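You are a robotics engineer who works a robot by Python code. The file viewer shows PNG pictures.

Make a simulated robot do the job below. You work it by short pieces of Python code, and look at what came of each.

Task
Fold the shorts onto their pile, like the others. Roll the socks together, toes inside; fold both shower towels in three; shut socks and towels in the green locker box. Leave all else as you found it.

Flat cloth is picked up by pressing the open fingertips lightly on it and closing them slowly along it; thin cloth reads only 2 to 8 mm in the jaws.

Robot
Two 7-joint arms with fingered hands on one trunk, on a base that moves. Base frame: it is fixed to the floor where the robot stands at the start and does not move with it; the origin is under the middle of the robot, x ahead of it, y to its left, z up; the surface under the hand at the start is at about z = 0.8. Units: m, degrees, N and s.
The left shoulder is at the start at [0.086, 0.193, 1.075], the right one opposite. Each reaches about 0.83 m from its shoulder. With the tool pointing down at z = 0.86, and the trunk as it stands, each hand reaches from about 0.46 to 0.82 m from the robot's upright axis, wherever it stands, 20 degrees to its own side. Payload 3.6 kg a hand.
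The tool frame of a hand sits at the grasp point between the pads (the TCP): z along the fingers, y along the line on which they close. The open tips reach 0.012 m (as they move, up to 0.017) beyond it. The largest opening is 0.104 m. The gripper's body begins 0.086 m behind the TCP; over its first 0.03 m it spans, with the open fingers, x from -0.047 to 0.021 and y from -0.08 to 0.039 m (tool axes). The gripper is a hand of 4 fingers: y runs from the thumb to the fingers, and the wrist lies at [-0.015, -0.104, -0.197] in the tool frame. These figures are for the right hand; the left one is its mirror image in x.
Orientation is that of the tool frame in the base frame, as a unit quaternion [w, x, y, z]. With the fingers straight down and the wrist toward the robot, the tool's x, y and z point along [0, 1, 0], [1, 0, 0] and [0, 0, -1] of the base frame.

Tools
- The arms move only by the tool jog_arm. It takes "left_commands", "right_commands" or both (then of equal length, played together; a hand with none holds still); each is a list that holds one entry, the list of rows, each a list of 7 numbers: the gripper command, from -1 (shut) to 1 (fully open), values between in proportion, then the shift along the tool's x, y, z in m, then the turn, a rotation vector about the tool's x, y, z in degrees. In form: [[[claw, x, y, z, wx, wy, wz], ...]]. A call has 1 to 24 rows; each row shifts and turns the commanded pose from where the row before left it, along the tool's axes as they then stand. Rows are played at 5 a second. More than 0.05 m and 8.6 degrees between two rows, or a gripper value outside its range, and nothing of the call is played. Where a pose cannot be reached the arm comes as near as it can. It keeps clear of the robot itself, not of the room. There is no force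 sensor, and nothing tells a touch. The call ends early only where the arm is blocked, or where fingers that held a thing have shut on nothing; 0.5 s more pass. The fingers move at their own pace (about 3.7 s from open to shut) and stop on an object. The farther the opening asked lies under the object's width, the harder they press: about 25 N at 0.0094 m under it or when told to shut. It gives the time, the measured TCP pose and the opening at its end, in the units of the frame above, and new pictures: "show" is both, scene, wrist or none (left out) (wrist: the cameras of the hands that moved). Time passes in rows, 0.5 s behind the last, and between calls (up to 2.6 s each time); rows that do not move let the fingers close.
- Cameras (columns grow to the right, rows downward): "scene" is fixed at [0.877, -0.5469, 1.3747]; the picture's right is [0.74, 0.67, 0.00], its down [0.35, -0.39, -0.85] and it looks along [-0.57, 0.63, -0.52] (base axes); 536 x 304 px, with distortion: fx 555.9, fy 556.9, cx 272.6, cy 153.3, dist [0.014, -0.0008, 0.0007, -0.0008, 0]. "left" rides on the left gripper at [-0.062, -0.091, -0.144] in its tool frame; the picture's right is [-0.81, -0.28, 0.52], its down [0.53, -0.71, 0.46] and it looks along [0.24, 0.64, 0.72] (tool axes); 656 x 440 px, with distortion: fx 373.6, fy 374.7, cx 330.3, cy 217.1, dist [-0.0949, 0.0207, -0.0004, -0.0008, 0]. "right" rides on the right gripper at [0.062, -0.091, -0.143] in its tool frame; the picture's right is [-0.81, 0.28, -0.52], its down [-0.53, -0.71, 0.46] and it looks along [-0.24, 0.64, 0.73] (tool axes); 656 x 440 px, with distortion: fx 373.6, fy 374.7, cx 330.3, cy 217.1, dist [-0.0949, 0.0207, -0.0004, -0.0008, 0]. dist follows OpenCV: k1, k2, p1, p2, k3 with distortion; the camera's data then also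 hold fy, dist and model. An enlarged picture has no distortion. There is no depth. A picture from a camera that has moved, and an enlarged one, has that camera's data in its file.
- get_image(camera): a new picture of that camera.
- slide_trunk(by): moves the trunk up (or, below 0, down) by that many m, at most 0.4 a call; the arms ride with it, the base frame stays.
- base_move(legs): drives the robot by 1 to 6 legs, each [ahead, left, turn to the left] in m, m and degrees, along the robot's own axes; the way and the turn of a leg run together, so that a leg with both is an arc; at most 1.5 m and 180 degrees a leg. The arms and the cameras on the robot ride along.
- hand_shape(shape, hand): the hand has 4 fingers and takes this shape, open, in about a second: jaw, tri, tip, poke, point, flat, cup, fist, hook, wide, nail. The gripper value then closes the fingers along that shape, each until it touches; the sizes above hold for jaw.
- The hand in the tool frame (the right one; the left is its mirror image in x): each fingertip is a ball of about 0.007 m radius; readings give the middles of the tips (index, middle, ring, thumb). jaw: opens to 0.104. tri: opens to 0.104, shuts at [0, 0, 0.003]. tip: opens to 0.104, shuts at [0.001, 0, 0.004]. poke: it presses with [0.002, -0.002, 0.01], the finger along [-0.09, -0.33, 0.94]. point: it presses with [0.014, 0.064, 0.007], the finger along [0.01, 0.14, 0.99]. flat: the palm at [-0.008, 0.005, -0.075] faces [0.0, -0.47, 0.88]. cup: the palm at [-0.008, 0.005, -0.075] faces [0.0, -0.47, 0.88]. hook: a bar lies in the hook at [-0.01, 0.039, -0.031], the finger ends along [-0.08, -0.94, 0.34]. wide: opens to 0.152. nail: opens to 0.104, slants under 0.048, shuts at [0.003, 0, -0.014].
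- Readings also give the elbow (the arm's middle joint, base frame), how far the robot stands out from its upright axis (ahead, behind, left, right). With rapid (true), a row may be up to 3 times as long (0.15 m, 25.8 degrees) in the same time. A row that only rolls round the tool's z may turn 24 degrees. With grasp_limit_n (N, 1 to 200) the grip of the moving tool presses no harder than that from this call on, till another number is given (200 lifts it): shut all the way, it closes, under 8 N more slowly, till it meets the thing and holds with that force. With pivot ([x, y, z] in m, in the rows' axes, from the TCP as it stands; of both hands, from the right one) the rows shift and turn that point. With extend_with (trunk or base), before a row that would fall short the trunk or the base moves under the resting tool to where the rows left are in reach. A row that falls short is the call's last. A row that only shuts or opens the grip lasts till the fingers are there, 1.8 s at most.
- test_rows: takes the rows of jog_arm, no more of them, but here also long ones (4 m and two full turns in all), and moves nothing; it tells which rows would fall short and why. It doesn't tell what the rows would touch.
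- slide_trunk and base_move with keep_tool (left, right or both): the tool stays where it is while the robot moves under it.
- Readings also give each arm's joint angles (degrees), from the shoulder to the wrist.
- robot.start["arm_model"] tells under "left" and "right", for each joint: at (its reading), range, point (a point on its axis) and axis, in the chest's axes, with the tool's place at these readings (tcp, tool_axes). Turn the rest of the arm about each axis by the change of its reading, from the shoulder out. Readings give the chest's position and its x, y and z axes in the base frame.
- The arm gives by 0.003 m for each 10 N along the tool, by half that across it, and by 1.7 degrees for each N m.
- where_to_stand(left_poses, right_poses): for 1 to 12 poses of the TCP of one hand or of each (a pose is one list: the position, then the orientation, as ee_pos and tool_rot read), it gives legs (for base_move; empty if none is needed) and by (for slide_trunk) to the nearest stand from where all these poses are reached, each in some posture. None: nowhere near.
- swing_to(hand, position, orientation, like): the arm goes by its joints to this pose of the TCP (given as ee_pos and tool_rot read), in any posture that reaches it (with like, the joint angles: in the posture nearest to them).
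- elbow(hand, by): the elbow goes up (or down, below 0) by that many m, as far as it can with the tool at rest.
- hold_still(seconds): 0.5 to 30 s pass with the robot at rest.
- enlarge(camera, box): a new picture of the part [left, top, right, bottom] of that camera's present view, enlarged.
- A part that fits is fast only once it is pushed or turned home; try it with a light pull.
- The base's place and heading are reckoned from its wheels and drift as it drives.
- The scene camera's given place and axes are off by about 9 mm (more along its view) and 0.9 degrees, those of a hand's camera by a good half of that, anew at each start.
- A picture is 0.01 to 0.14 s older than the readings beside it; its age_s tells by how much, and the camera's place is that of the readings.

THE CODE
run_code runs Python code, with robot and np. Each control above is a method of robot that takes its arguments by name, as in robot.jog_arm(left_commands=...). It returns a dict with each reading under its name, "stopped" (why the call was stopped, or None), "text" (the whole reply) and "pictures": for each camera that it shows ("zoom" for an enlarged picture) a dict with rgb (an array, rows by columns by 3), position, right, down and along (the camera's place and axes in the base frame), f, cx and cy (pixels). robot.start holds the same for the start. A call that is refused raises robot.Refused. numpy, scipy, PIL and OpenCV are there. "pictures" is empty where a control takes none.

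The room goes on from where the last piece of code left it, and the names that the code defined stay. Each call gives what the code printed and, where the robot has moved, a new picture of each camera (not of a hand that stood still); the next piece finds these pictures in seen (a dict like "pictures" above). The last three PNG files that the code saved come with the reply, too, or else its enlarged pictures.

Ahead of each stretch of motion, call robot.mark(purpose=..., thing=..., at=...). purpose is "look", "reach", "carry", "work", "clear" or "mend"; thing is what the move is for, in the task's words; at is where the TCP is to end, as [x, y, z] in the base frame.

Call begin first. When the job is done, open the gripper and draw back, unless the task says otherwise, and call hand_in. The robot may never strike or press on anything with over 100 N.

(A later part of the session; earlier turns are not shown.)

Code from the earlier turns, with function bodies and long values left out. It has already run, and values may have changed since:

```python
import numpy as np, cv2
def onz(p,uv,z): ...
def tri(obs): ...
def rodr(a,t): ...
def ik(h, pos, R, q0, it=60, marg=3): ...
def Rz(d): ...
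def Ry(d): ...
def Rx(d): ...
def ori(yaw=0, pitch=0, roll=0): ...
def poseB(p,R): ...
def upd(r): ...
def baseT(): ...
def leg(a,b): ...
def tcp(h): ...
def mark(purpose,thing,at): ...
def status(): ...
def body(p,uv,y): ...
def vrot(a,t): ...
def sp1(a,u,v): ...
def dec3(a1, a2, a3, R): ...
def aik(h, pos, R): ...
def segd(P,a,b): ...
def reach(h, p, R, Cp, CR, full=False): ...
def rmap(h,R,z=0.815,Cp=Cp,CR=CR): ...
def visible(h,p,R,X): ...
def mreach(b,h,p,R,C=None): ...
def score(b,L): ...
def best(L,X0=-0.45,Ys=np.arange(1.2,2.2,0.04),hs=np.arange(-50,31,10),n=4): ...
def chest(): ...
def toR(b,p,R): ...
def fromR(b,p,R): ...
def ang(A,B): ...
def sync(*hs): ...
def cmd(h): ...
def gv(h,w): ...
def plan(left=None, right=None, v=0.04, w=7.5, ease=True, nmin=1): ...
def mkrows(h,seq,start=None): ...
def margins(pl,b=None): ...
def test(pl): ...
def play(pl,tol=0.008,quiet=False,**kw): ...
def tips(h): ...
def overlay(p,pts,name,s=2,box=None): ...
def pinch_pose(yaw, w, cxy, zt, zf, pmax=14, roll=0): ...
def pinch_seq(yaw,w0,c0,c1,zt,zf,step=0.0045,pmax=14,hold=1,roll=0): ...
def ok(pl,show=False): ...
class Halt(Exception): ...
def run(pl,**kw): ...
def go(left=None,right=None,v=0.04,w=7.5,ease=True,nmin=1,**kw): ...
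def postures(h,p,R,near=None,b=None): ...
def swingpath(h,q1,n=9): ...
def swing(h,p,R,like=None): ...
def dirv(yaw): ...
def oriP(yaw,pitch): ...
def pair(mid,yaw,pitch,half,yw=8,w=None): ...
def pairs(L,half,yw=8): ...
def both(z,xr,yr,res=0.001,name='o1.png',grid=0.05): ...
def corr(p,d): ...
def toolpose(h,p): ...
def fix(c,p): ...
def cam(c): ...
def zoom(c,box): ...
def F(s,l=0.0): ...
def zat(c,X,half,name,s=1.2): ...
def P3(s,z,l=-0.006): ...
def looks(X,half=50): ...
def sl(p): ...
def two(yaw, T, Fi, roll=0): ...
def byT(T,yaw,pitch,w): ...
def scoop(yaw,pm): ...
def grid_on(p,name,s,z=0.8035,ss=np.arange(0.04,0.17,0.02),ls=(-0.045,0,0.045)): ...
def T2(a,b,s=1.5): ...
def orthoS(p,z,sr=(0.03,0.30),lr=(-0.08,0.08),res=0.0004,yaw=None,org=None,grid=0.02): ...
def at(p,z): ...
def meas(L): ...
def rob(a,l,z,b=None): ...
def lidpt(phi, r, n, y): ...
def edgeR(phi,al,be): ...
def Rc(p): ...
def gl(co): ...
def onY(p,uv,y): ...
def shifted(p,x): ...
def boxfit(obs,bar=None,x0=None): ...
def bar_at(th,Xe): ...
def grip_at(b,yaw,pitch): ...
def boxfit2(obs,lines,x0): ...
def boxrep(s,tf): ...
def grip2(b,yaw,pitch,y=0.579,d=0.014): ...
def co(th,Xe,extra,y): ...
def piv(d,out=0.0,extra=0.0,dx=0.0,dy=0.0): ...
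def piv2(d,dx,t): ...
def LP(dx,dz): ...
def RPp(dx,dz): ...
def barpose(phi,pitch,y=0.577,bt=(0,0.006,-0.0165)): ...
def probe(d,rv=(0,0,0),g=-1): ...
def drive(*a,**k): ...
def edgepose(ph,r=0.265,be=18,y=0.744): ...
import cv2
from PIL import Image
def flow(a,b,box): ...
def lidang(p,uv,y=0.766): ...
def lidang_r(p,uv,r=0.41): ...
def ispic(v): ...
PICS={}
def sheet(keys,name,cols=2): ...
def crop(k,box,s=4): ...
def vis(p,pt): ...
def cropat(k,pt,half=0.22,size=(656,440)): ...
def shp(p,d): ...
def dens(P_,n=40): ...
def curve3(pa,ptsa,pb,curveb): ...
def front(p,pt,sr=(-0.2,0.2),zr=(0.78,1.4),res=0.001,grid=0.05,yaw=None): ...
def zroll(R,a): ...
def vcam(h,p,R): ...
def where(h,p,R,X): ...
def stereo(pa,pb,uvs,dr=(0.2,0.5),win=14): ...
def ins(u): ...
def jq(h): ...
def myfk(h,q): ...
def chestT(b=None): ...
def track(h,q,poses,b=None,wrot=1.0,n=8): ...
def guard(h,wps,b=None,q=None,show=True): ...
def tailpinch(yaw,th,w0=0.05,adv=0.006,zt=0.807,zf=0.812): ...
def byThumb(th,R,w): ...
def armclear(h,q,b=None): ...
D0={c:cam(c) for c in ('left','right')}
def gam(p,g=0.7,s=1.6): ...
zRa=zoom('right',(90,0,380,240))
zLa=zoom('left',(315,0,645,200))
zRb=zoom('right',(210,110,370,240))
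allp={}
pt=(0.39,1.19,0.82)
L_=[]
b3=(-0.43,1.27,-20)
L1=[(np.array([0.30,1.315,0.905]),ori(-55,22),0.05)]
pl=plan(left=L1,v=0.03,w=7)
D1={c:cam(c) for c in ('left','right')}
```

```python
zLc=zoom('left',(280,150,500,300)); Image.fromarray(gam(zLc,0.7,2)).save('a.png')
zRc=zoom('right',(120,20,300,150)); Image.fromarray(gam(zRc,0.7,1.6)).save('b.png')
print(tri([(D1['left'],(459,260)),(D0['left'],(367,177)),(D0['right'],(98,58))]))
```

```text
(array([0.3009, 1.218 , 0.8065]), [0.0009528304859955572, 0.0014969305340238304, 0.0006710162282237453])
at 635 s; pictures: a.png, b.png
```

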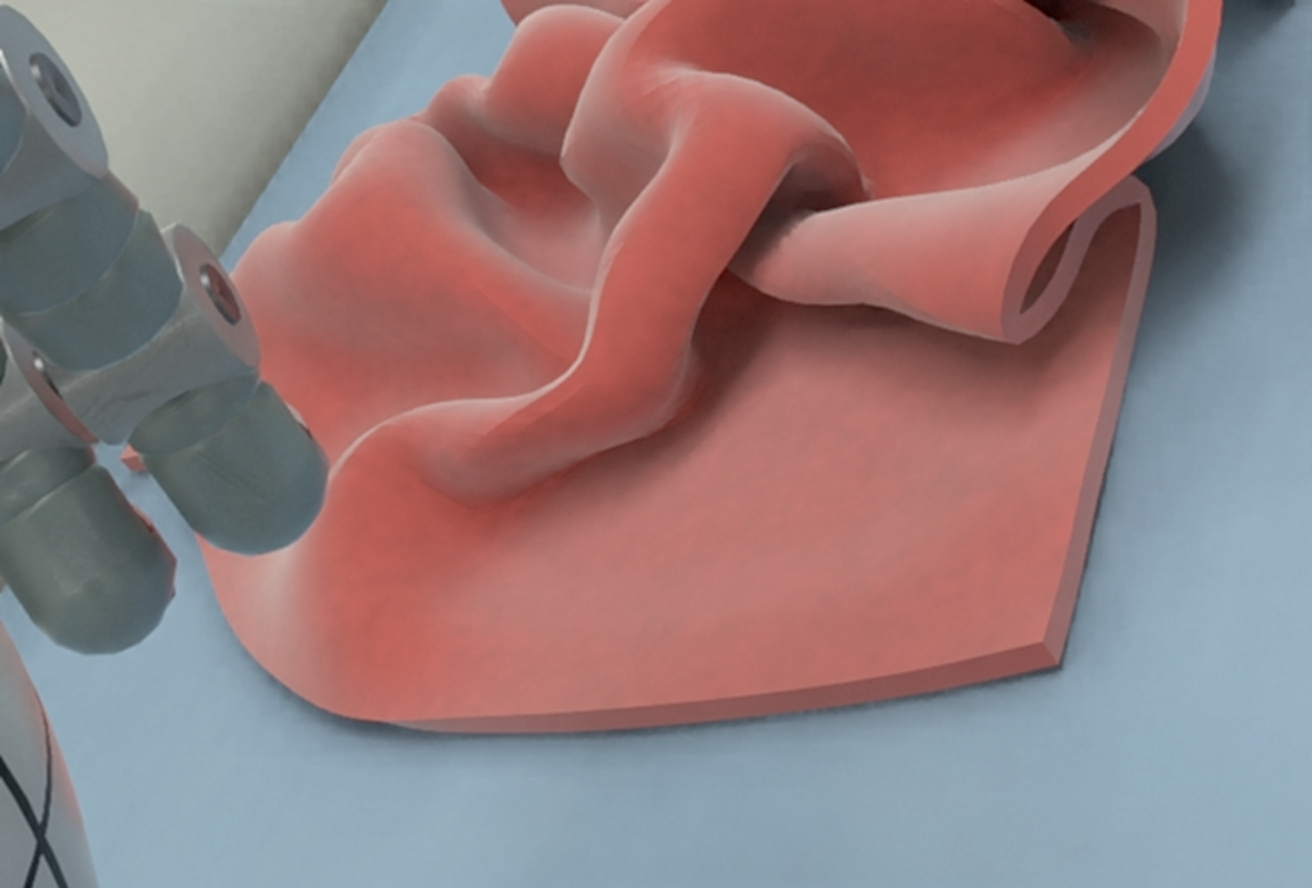

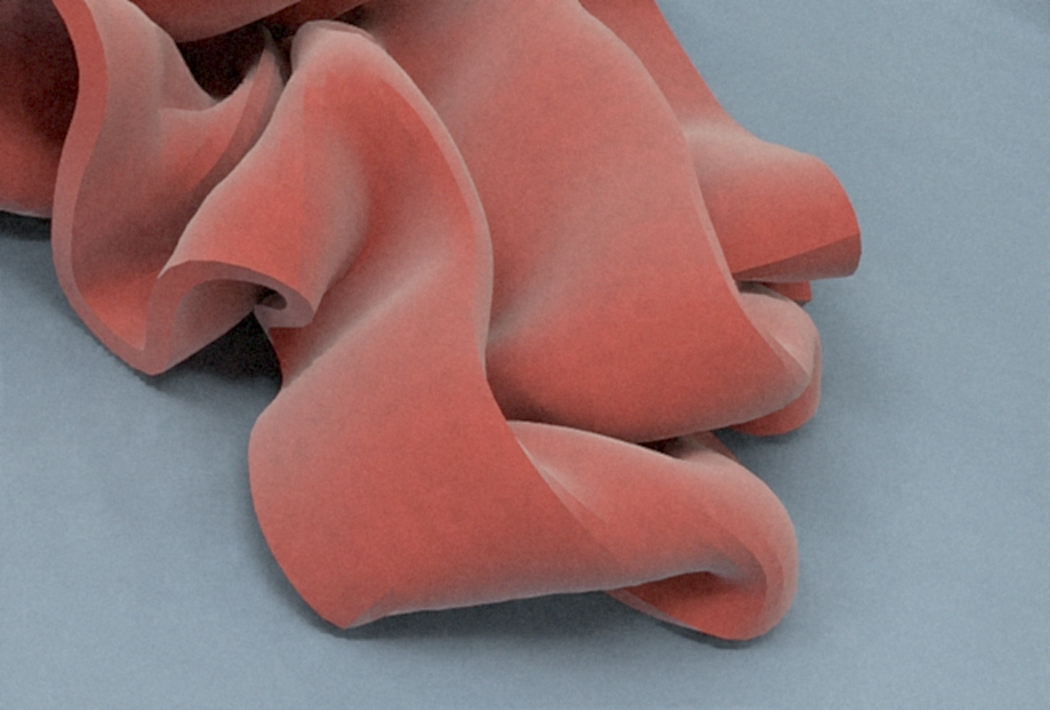

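```python
for u in [(1045,645),(700,703),(400,722),(300,700),(235,635),(200,545),(125,462)]: print(u,np.round(onz(zLc,(u[0]/2,u[1]/2),0.805),4))
print('crest',tri([(zLc,(205,203)),(zLa,(52,199)),(zRa,(245,13))]))
print('nose',tri([(zLc,(245,250)),(zLa,(100,242)),(zRa,(250,80))]))
o_=stereo(zLc,zLa,[(180,250),(175,300),(200,330),(150,300),(260,290),(320,300)],(0.25,0.45),24)
```

```text
(1045, 645) [0.3022 1.2172 0.805 ]
(700, 703) [0.353  1.2232 0.805 ]
(400, 722) [0.4113 1.2232 0.805 ]
(300, 700) [0.4382 1.2169 0.805 ]
(235, 635) [0.4657 1.1998 0.805 ]
(200, 545) [0.4929 1.1738 0.805 ]
(125, 462) [0.5391 1.1426 0.805 ]
crest (array([0.3967, 1.1887, 0.8442]), [0.0029288601374901327, 0.007225397988537102, 0.005021378508757323])
nose (array([0.4019, 1.179 , 0.8055]), [0.00882079371863657, 0.008093614810413397, 0.005312933349536232])
(180, 250) 0.59 [0.4143 1.1975 0.8306]
(175, 300) 0.56 [0.4297 1.2011 0.8118]
(200, 330) 0.49 [0.4134 1.2135 0.809 ]
(150, 300) 0.64 [0.44   1.2017 0.8138]
(260, 290) 0.68 [0.4042 1.1906 0.8013]
(320, 300) 0.4 [0.3663 1.2074 0.8108]
at 635 s; pictures: none, as the robot has not moved
```

```python
b=baseT(); Pp=np.array([0.408,1.197,0.82])
for yw in (-30,-40,-50):
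    print(yw,[[round(mreach(b,'left',Pp,ori(yw,pt,ro))) for ro in (0,10,20)] for pt in (5,12,20)])
print(np.round(ori(-45,0,20),2))
o_=stereo(zRa,zLa,[(300,45),(330,50),(310,80),(280,40),(350,40)],(0.3,0.55),20)
```

```text
-30 [[-99, -99, -99], [23, 33, 37], [40, 46, 48]]
-40 [[-99, -99, 20], [-99, 28, 39], [28, 42, 49]]
-50 [[-99, -99, 15], [-99, -99, 35], [-99, 31, 45]]
[[ 0.66  0.71  0.24]
 [ 0.66 -0.71  0.24]
 [ 0.34  0.   -0.94]]
(300, 45) 0.7 [0.419  1.1683 0.8311]
(330, 50) 0.71 [0.4329 1.1551 0.8314]
(310, 80) 0.72 [0.3714 1.143  0.8494]
(280, 40) 0.65 [0.411  1.1772 0.8311]
(350, 40) 0.58 [0.4522 1.151  0.8334]
at 635 s; pictures: none, as the robot has not moved
```

```python
Rp=ori(-43,9,16); c0=np.array([0.413,1.199,0.821]); c1=np.array([0.409,1.203,0.8185])
L1=[(c0+[-0.02,0.02,0.055],Rp,0.054),(c0+[-0.003,0.003,0.025],Rp,0.054),(c0,Rp,0.054)]
guard('left',L1)
pl=plan(left=L1,v=0.02,w=6)
if ok(pl,True):
    mark('reach','red shower towel',c0); run(pl)
print(tips('left'))
za=zoom('left',(250,170,470,400)); Image.fromarray(gam(za,0.7,1.4)).save('a.png')
```

```text
left clear [0.223, 0.223, 0.193] margin [47, 29, 20] last q [111.  14. -61.  22.  62. -39. -22.] [0.018 1.36  1.021]
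left 12 rows, margins [67, 66, 66, 65, 62, 57, 52, 46, 38, 29, 23, 20]
left at [0.4143 1.1991 0.8212] err [1.3 0.1 0.2] mm 0.1 deg, width 0.0523
[[0.4353 1.1727 0.8204]
 [0.4477 1.1844 0.8252]
 [0.4565 1.1969 0.8338]
 [0.3899 1.2219 0.8126]]
at 639 s; pictures: scene, left, a.png
```

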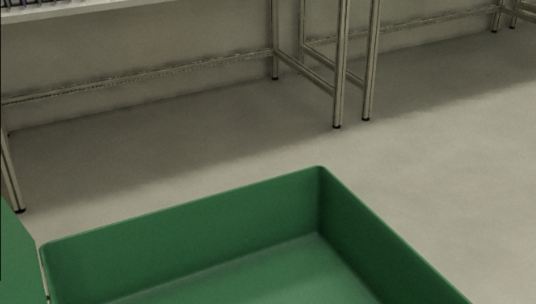

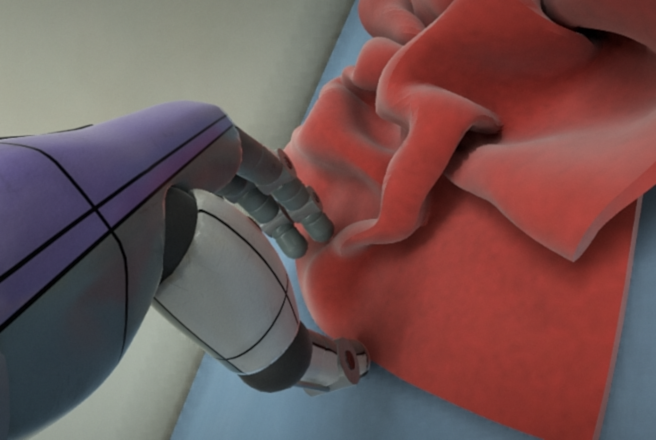

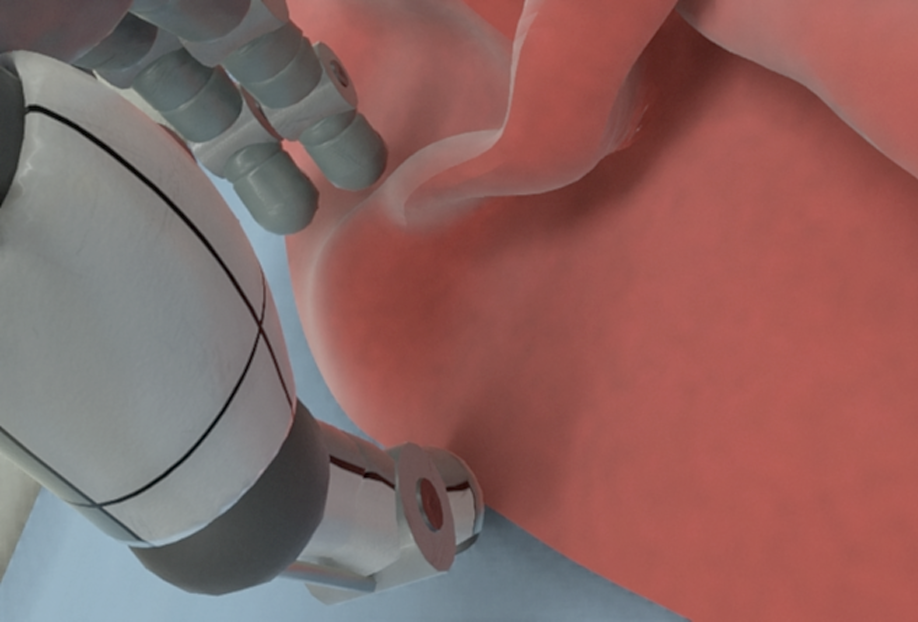

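```python
L1=[(np.array([0.412,1.200,0.8185]),Rp,0.035),(np.array([0.411,1.201,0.8175]),Rp,0.0)]
pl=plan(left=L1,v=0.004,nmin=12)
if ok(pl): run(pl,grasp_limit_n=15)
pl=plan(left=[(np.array([0.40,1.21,0.87]),ori(-42,16,10),0.0)],v=0.012)
if ok(pl):
    mark('carry','red shower towel',(0.40,1.21,0.87)); run(pl)
print(tips('left'))
```

```text
STOPPED: stopped in row 3 (left hand): the held thing left the tool; the commanded pose is now the measured one
left at [0.4133 1.1992 0.8194] err [ 2.3 -1.8  1.9] mm 0.2 deg, width 0.0398
OFF PATH: time_s: 640.3
left_ee_pos: [0.9855, -0.7985, 0.8194]
left_tool_rot: [0.137, 0.848, -0.507, 0.077]
left_grip_width: 0.0398
left_shape: jaw
left_fingertips: [[-0.0062, 0.0269, 0.0046], [0.0115, 0.0276, 0.0038], [0.0286, 0.0298, 0.0001], [0.0004, -0.0277, 0.0026]]
left_joint angles: [110.9, 13.3, -57.8, 20.4, 60.7, -39.5, -24.1]
left_elbow: [1.269, -0.48, 1.022]
right_ee_pos: [0.8621, -0.3979, 0.9298
Traceback (most recent call last):
  File "code302", line 3, in <module>
    if ok(pl): run(pl,grasp_limit_n=15)
               ~~~^^^^^^^^^^^^^^^^^^^^^
Halt: off path
at 640 s; pictures: scene, left
```

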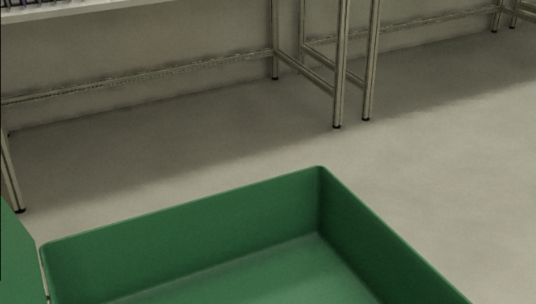

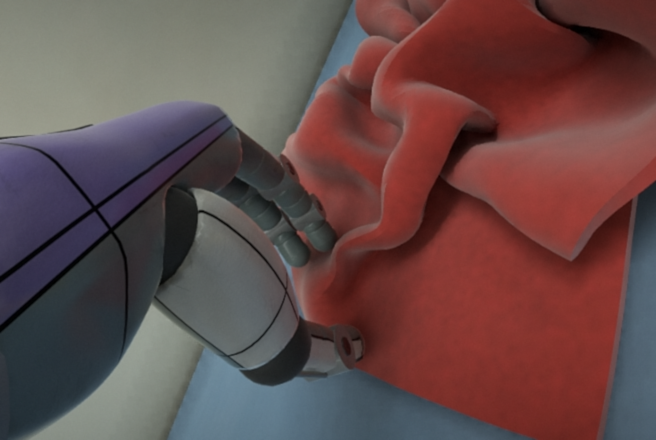

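```python
sync('left')
L1=[(np.array([0.411,1.201,0.8175]),Rp,0.0)]
pl=plan(left=L1,v=0.004,nmin=10)
if ok(pl): run(pl,grasp_limit_n=15)
print(tips('left'))
pl=plan(left=[(np.array([0.40,1.21,0.87]),ori(-42,16,10),0.0)],v=0.012)
if ok(pl):
    mark('carry','red shower towel',(0.40,1.21,0.87)); run(pl)
print(tips('left'))
```

```text
left at [0.4107 1.2002 0.8185] err [-0.3 -0.8  1. ] mm 0.2 deg, width 0.0
[[0.4104 1.1917 0.8119]
 [0.4146 1.2107 0.8188]
 [0.4275 1.2203 0.8245]
 [0.4055 1.2054 0.8148]]
left at [0.399  1.2101 0.8698] err [-1.   0.1 -0.2] mm 0.3 deg, width 0.0
[[0.3988 1.2007 0.8646]
 [0.403  1.2205 0.8686]
 [0.4158 1.2308 0.873 ]
 [0.3939 1.2147 0.8653]]
at 646 s; pictures: scene, left
```

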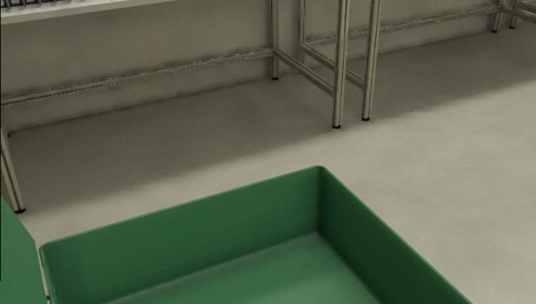

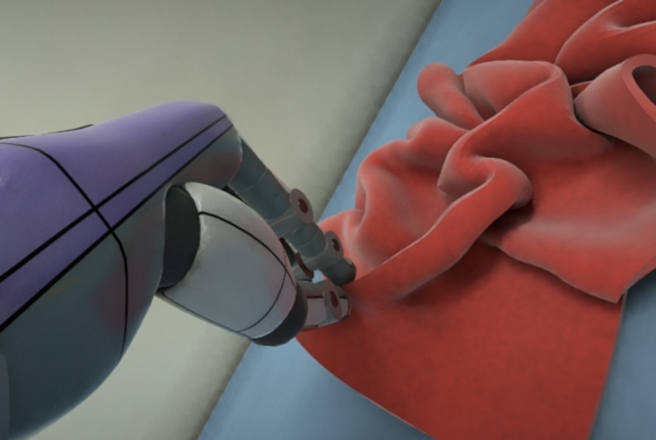

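```python
D2={c:cam(c) for c in ('left','right')}
za=zoom('left',(260,190,480,400)); zb=zoom('right',(0,0,200,130))
Image.fromarray(np.hstack([gam(za,0.6,1.2),gam(zb,0.7,1.2)])).save('a.png')
```

```text
at 646 s; pictures: a.png
```

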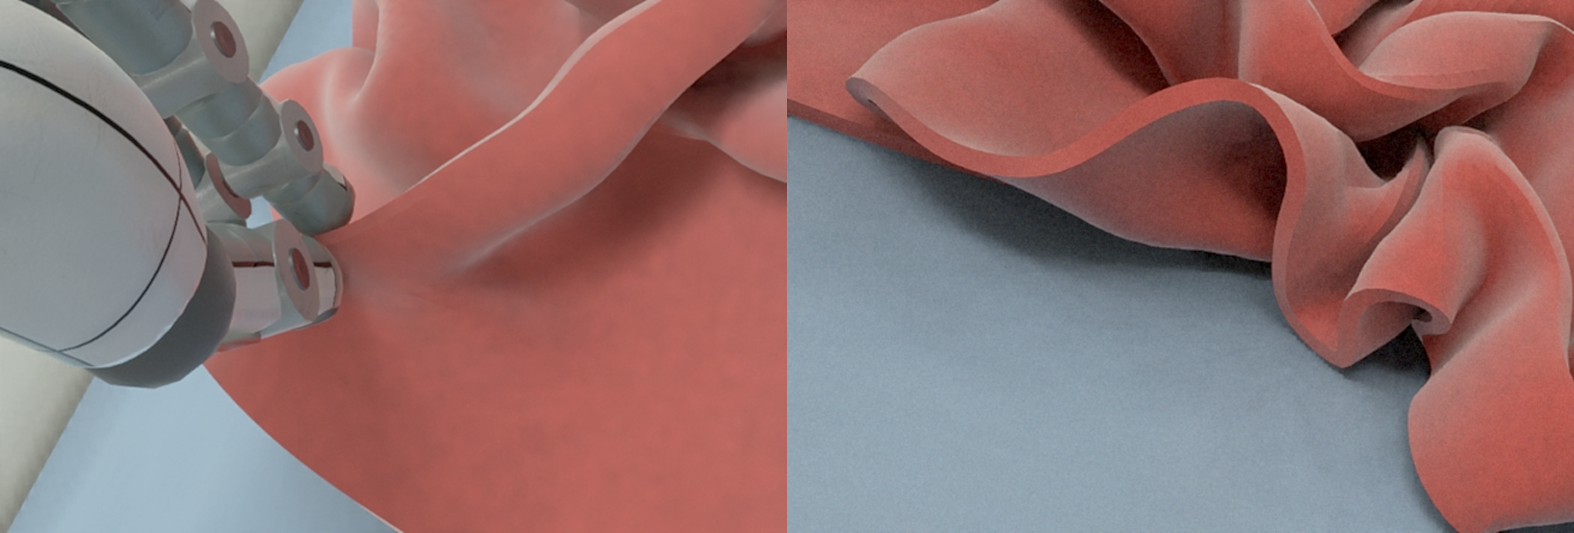

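```python
for u in [(360,272),(400,245),(440,210),(470,175)]: print(u,[np.round(onz(D2['left'],u,z),3) for z in (0.82,0.835,0.85)])
zA2=zoom('left',(330,120,560,330))
Rp=ori(-35,10,3)
L1=[(np.array([0.375,1.185,0.885]),Rp,0.055)]
print(mreach(baseT(),'left',np.array([0.385,1.17,0.82]),Rp))
pl=plan(left=L1,v=0.005,nmin=8)
if ok(pl,True):
    mark('mend','red shower towel',L1[0][0]); run(pl)
zB2=zoom('left',(280,150,510,380))
Image.fromarray(np.hstack([gam(zA2,0.6,1),gam(zB2,0.6,1)])).save('a.png')
```

```text
(360, 272) [array([0.442, 1.186, 0.82 ]), array([0.423, 1.191, 0.835]), array([0.403, 1.195, 0.85 ])]
(400, 245) [array([0.419, 1.164, 0.82 ]), array([0.402, 1.17 , 0.835]), array([0.385, 1.177, 0.85 ])]
(440, 210) [array([0.4  , 1.138, 0.82 ]), array([0.385, 1.147, 0.835]), array([0.37 , 1.156, 0.85 ])]
(470, 175) [array([0.389, 1.113, 0.82 ]), array([0.375, 1.125, 0.835]), array([0.361, 1.137, 0.85 ])]
33.305405687268234
left 11 rows, margins [46, 46, 46, 46, 46, 46, 46, 46, 46, 46, 46]
left at [0.3747 1.1853 0.885 ] err [-0.3  0.3  0. ] mm 0.2 deg, width 0.0526
at 649 s; pictures: scene, left, a.png
```

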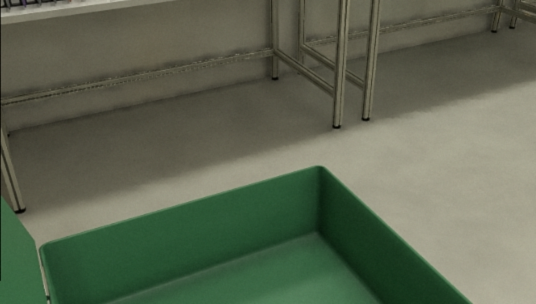

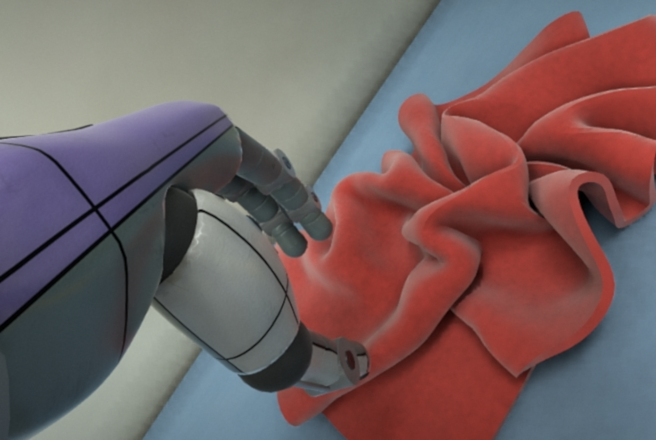

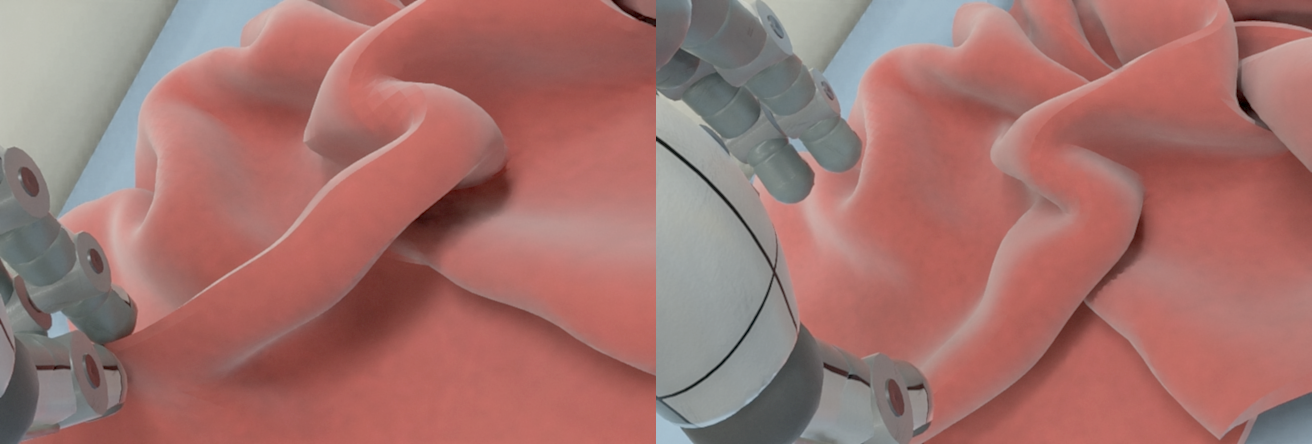

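```python
D3={c:cam(c) for c in ('left','right')}
za=zoom('left',(230,280,560,440)); Image.fromarray(gam(za,0.6,2)).save('a.png')
for u in [(293,424),(278,395),(330,405),(400,360),(445,320),(322,415),(345,438),(520,400)]: print(u,[np.round(onz(D3['left'],u,z),3) for z in (0.806,0.82,0.835)])
print(tips('left'))
```

```text
(293, 424) [array([0.414, 1.269, 0.806]), array([0.402, 1.264, 0.82 ]), array([0.388, 1.258, 0.835])]
(278, 395) [array([0.44 , 1.264, 0.806]), array([0.426, 1.259, 0.82 ]), array([0.411, 1.253, 0.835])]
(330, 405) [array([0.396, 1.243, 0.806]), array([0.385, 1.24 , 0.82 ]), array([0.374, 1.236, 0.835])]
(400, 360) [array([0.37 , 1.197, 0.806]), array([0.36 , 1.196, 0.82 ]), array([0.351, 1.196, 0.835])]
(445, 320) [array([0.357, 1.164, 0.806]), array([0.349, 1.166, 0.82 ]), array([0.34 , 1.168, 0.835])]
(322, 415) [array([0.398, 1.251, 0.806]), array([0.387, 1.247, 0.82 ]), array([0.375, 1.243, 0.835])]
(345, 438) [array([0.375, 1.251, 0.806]), array([0.365, 1.247, 0.82 ]), array([0.355, 1.243, 0.835])]
(520, 400) [array([0.302, 1.182, 0.806]), array([0.298, 1.183, 0.82 ]), array([0.294, 1.184, 0.835])]
[[0.3993 1.1615 0.8866]
 [0.4102 1.1744 0.8878]
 [0.419  1.1886 0.8921]
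 [0.3468 1.2049 0.8764]]
at 649 s; pictures: a.png
```

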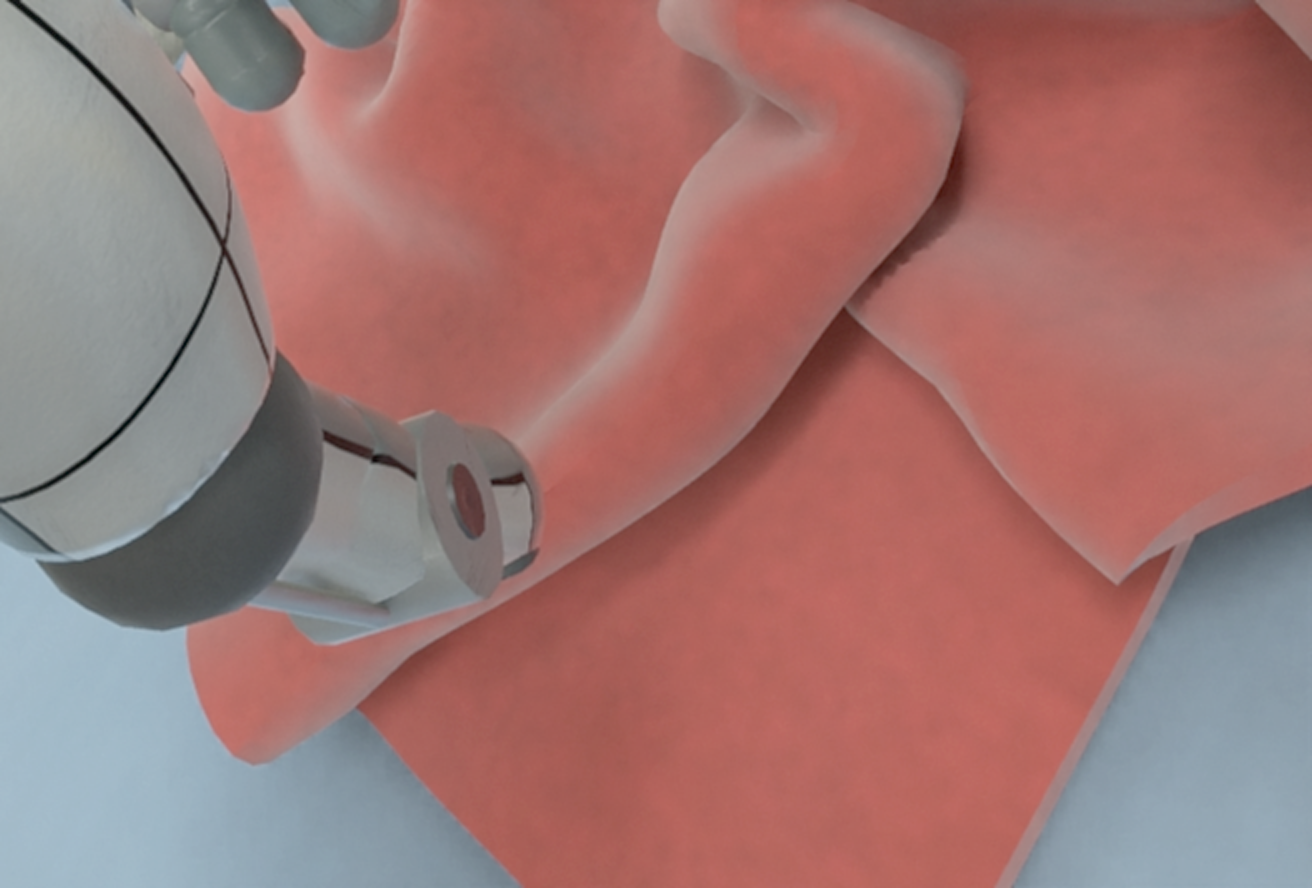

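```python
b4=(-0.43,1.38,10)
print([[round(mreach(b4,'right',np.array([0.39,1.238,0.825]),ori(y,p))) for p in (25,35,42)] for y in (-25,-15,-5)])
Rq=ori(-18,35)
R1=[(np.array([0.33,1.255,0.88]),Rq,0.05)]
L1=[(np.array([0.20,1.56,0.97]),ori(-35,25),0.05)]
cl,_=guard('left',L1,b4); cr,_=guard('right',R1,b4)
print(armclear('left',jq('left'),b4))
```

```text
[[50, 49, 47], [56, 57, 55], [60, 59, 55]]
left clear [0.188] margin [50] last q [100.  38. -48.  94.  71. -54.  -0.] [-0.17   1.801  0.988]
right clear [0.181] margin [39] last q [105.  40. -79.  89.   4. -76.  87.] [-0.04   1.073  0.998]
(0.21770585463918313, array([-0.1137,  1.7421,  1.0192]))
at 649 s; pictures: none, as the robot has not moved
```

```python
mark('reach','red shower towel',R1[0][0])
drive(b4)
pl=plan(left=L1,right=R1,v=0.03,w=7)
if ok(pl,True): run(pl)
status()
D4={c:cam(c) for c in ('left','right')}
```

```text
legs [[-0.008, 0.118, 29.9]] base [-0.4278  1.3785  9.7   ]
left 8 rows, margins [52, 55, 59, 59, 60, 55, 51, 49]
right 8 rows, margins [37, 36, 38, 39, 40, 41, 40, 40]
left at [0.1999 1.56   0.9699] err [-0.1 -0.  -0.1] mm 0.3 deg, width 0.0499
right at [0.3295 1.2548 0.8796] err [-0.5 -0.2 -0.4] mm 0.4 deg, width 0.0491
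t 652.9 base [-0.4279  1.3787  9.7   ] chest [-0.3615  1.3933  1.0877] trunk [-0.306, 0.23]
left [0.1999 1.56   0.9699] z [ 0.3488 -0.24   -0.9059] y [ 0.7441 -0.5168  0.4234] w 0.0499 q [99.5, 38.9, -48.5, 94.9, 71.0, -53.8, 0.4] elb [-0.1688  1.803   0.988 ]
right [0.3295 1.2548 0.8796] z [ 0.5445 -0.1841 -0.8183] y [ 0.7778 -0.2541  0.5748] w 0.0491 q [104.7, 39.4, -78.8, 89.0, 3.3, -76.5, 87.0] elb [-0.0407  1.0738  0.996 ]
at 653 s; pictures: scene, right, left
```

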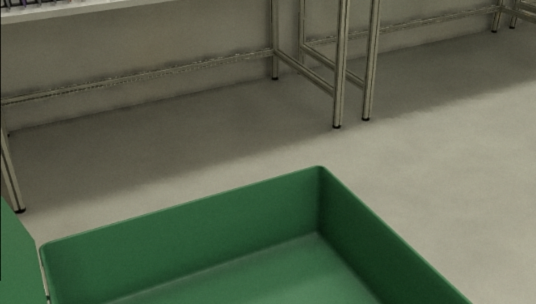

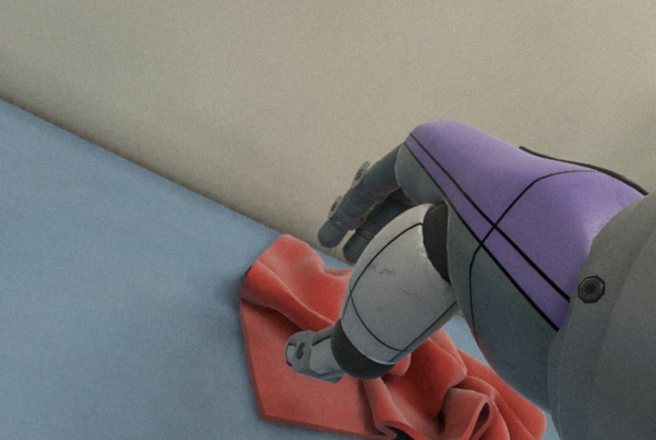

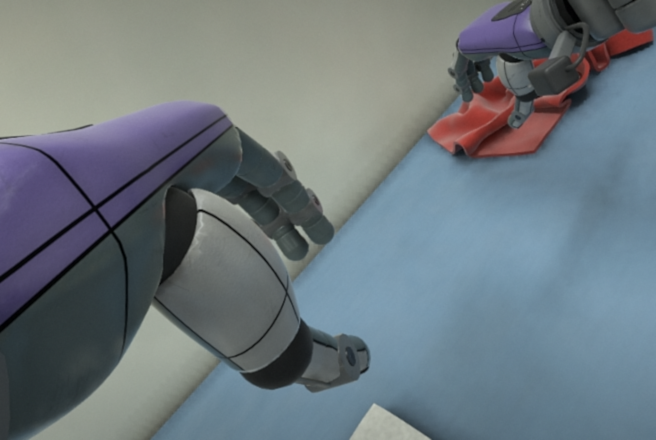

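```python
za=zoom('left',(415,85,565,175)); zb=zoom('right',(200,220,400,440))
Image.fromarray(gam(za,0.6,2)).save('a.png'); Image.fromarray(gam(zb,0.6,2)).save('b.png')
```

```text
at 653 s; pictures: a.png, b.png
```

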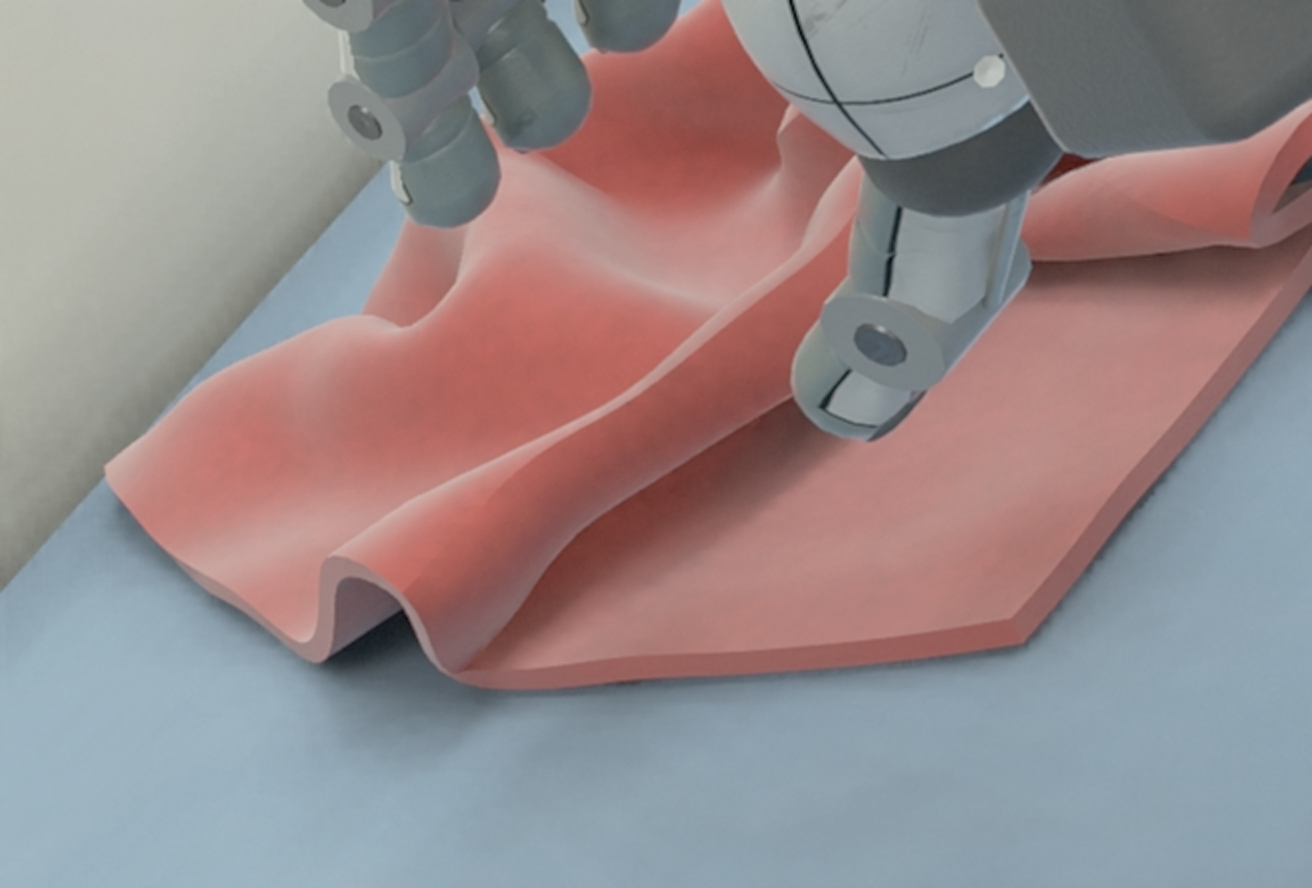

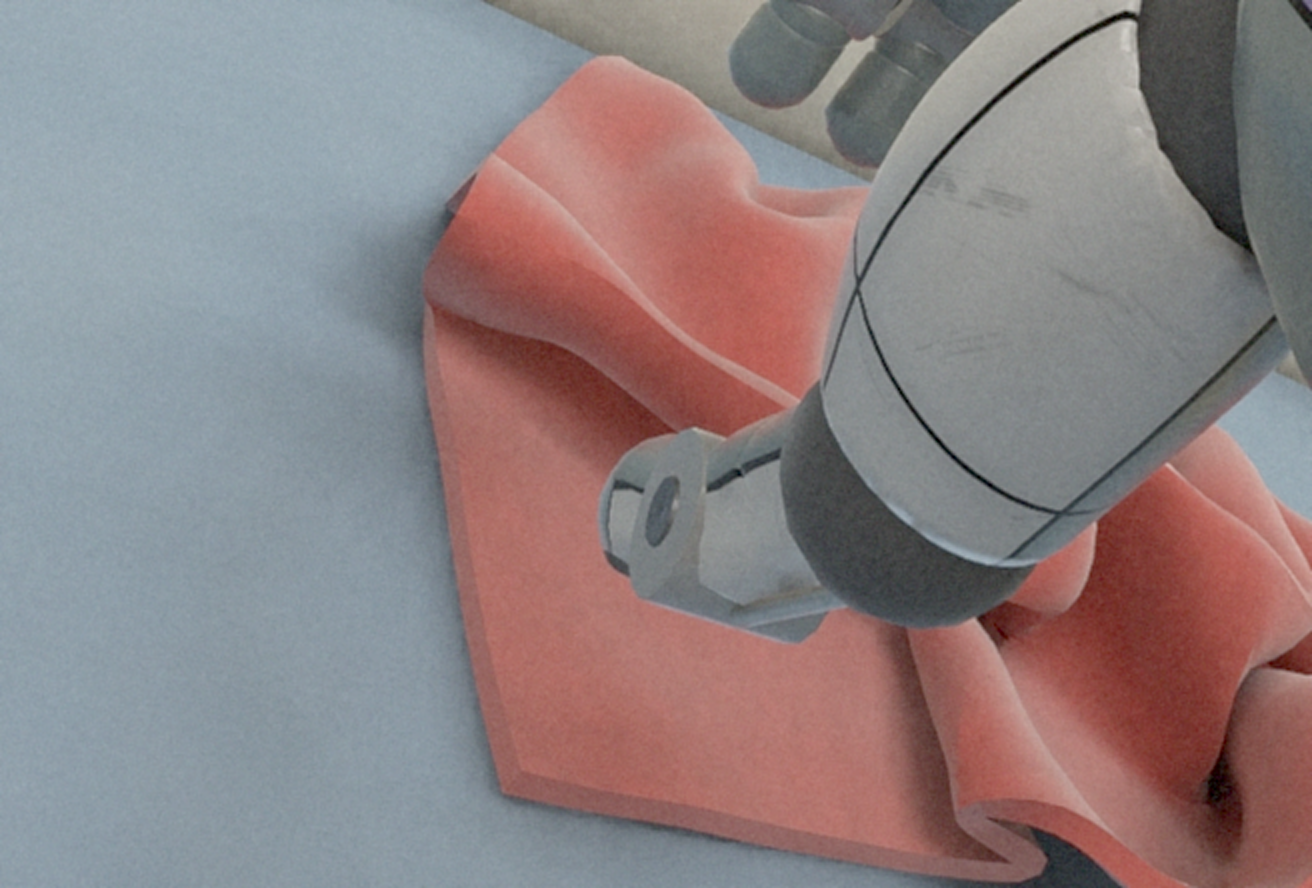

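```python
h2=lambda u:(u[0]/2,u[1]/2)
for nm,ua,ub in [('rib end',(332,557),(493,154)),('far',(105,470),(605,57)),('R1',(1015,620),(520,770)),('foot',(460,672),(428,300)),('valley',(315,655),(447,212))]:
    print(nm,tri([(za,h2(ua)),(zb,h2(ub))]))
E=curve3(zb,[h2(u) for u in [(540,195),(600,255),(660,325),(720,360)]],za,[h2(u) for u in [(332,557),(420,497),(520,450),(600,410),(700,335),(800,255)]])
```

```text
rib end (array([0.4157, 1.2511, 0.8325]), [0.0003134142325483977, 0.00031341423254843155])
far (array([0.5439, 1.175 , 0.8098]), [0.0019002774936832997, 0.0019002774936834044])
R1 (array([0.3102, 1.2482, 0.8053]), [6.0033569067595736e-06, 6.003356906601064e-06])
foot (array([0.4039, 1.2505, 0.806 ]), [0.0003768043368691376, 0.0003768043368690159])
valley (array([0.4472, 1.2364, 0.8008]), [0.0018064938440527805, 0.0018064938440527877])
(270.0, 97.5) [0.3756 1.2603 0.8497] 0.0 [227. 241.]
(300.0, 127.5) [0.3721 1.2468 0.8455] 0.0 [265. 222.]
(330.0, 162.5) [0.2726 1.3031 0.8991] 0.0001 [400. 128.]
(360.0, 180.0) [0.2879 1.2837 0.8884] 0.0002 [400. 128.]
at 653 s; pictures: none, as the robot has not moved
```

```python
b=baseT(); print([[round(mreach(b,'right',np.array([0.41,1.229,0.82]),ori(y,p))) for p in (8,12,16,20)] for y in (-25,-15)])
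dv=np.r_[dirv(-22),0]; c=np.array([0.410,1.229,0])
Rq=ori(-22,14)
def th(w,z=0.8135): return byThumb(c-dv*(w/2+0.0075)*0.97+[0,0,z],Rq,w)
R1=[(th(0.052)[0]+[-0.008,0.003,0.04],Rq,0.052),th(0.052,0.8145)]
R2=[th(0.03,0.8135),th(0.012,0.8138)[:2]+(0.0,)]
guard('right',R1+R2)
pl=plan(right=R1,v=0.018,w=6)
if ok(pl,True):
    run(pl); print(tips('right'))
    pl=plan(right=R2,v=0.004,nmin=12); run(pl,grasp_limit_n=15); print(tips('right'))
za=zoom('left',(415,85,565,175)); zb=zoom('right',(200,200,400,400))
Image.fromarray(np.hstack([gam(za,0.6,1),gam(zb,0.6,1)])).save('a.png')
```

```text
[[-99, 27, 35, 41], [25, 36, 42, 47]]
right clear [0.227, 0.191, 0.191, 0.181] margin [43, 34, 34, 34] last q [110.  20. -74.  36.  30. -55.  62.] [-0.007  1.178  1.013]
right 8 rows, margins [43, 48, 50, 52, 44, 39, 35, 34]
right at [0.41   1.2281 0.8257] err [ 0.7 -1.2  0.2] mm 0.2 deg, width 0.0507
[[0.4419 1.2214 0.8292]
 [0.436  1.2061 0.8295]
 [0.4306 1.19   0.834 ]
 [0.3809 1.2398 0.8145]]
right at [0.4101 1.2287 0.8204] err [ 0.8 -0.6  0.4] mm 0.2 deg, width 0.0125
[[0.4251 1.2285 0.8205]
 [0.4179 1.2132 0.82  ]
 [0.4094 1.1989 0.8233]
 [0.4058 1.2318 0.8196]]
at 660 s; pictures: scene, right, a.png
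```

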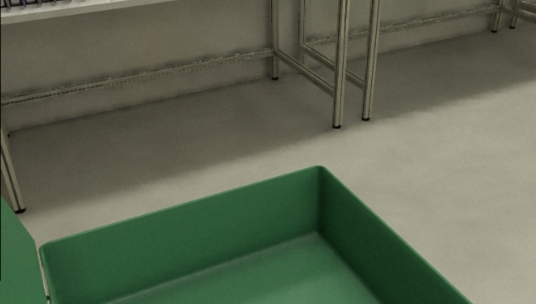

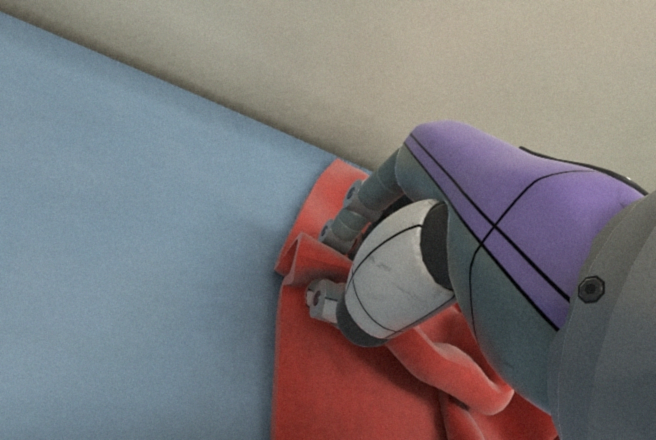

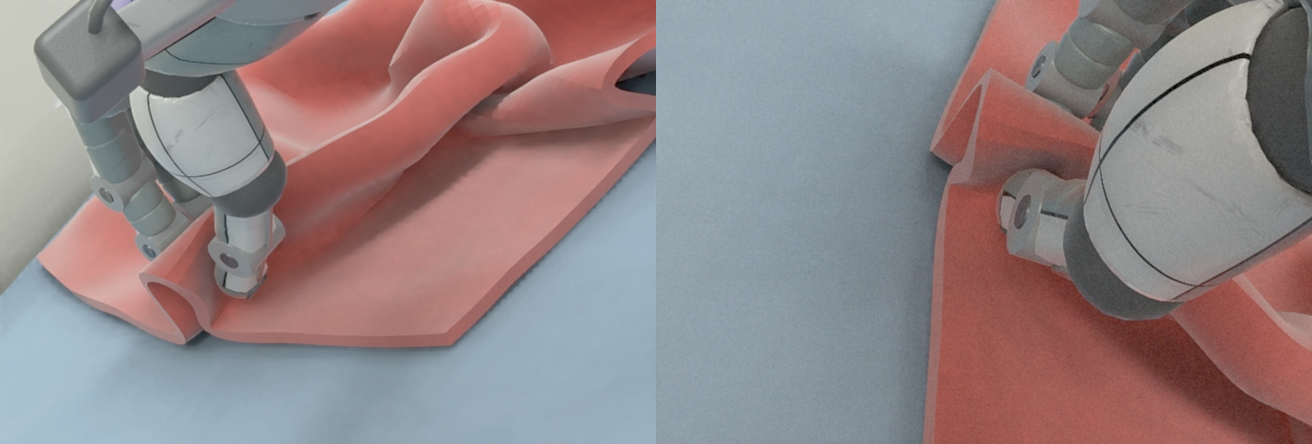

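```python
R1=[(np.array([0.40,1.235,0.88]),ori(-18,18),0.0),(np.array([0.33,1.29,1.0]),ori(0,28),0.0),(np.array([0.24,1.35,1.13]),ori(25,35),0.0)]
L1=[(np.array([0.19,1.56,0.975]),ori(-37,30),0.05),(np.array([0.17,1.56,0.985]),ori(-42,38),0.05),(np.array([0.16,1.555,0.99]),ori(-48,45),0.05)]
print(where('left',L1[-1][0],L1[-1][1],[0.24,1.39,1.0]),where('left',L1[-1][0],L1[-1][1],[0.24,1.35,1.13]))
c1,_=guard('left',L1); c2,_=guard('right',R1)
pl=plan(left=L1,right=R1,v=0.022,w=5)
if min(c1,c2)>0.1 and ok(pl,True):
    mark('carry','red shower towel',R1[-1][0]); run(pl)
```

```text
[403. 179.] [351.  48.]
left clear [0.177, 0.162, 0.141] margin [46, 42, 43] last q [ 84.  44. -36. 101.  98. -39. -30.] [-0.219  1.822  0.943]
right clear [0.223, 0.254, 0.283] margin [51, 48, 39] last q [126.  49. -63. 105.  52. -61.  44.] [-0.056  1.027  1.097]
left 19 rows, margins [48, 47, 46, 45, 44, 43, 43, 42, 42, 42, 42, 42, 42, 42, 42, 42, 42, 43, 43]
right 19 rows, margins [37, 44, 50, 53, 53, 52, 50, 49, 49, 49, 48, 49, 47, 45, 43, 41, 40, 39, 39]
left at [0.1593 1.5542 0.9896] err [-0.7 -0.8 -0.4] mm 0.4 deg, width 0.0499
right at [0.2403 1.3497 1.13  ] err [ 0.3 -0.3 -0. ] mm 0.2 deg, width 0.0101
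at 665 s; pictures: scene, right, left
```

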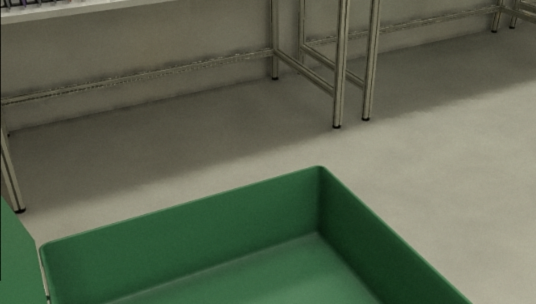

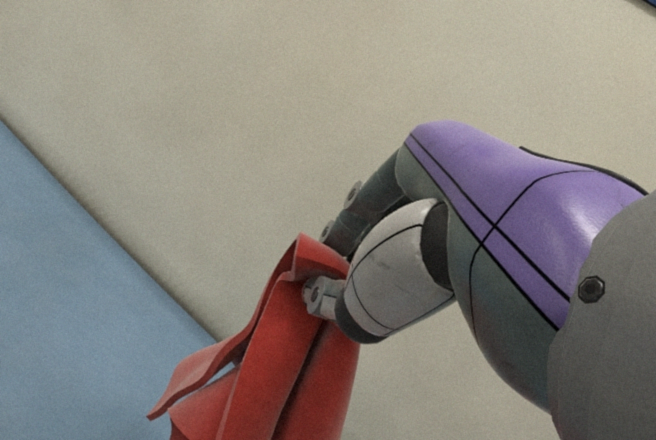

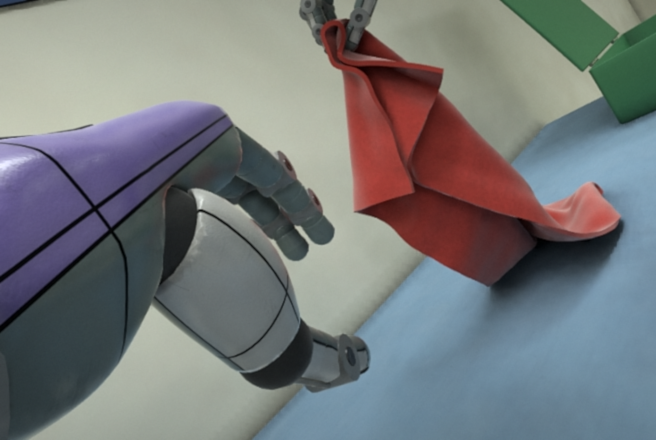

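```python
D5={c:cam(c) for c in ('left','right')}
za=zoom('left',(280,10,540,240)); zb=zoom('right',(110,220,370,440))
Image.fromarray(gam(za,0.6,2)).save('a.png'); Image.fromarray(gam(zb,0.6,2)).save('b.png')
Image.fromarray(gam({'rgb':front(D5['left'],(0.24,1.37,1),sr=(-0.15,0.25),zr=(0.75,1.2),res=0.0006)},0.6,1)).save('c.png')
```

```text
at 666 s; pictures: a.png, b.png, c.png
```

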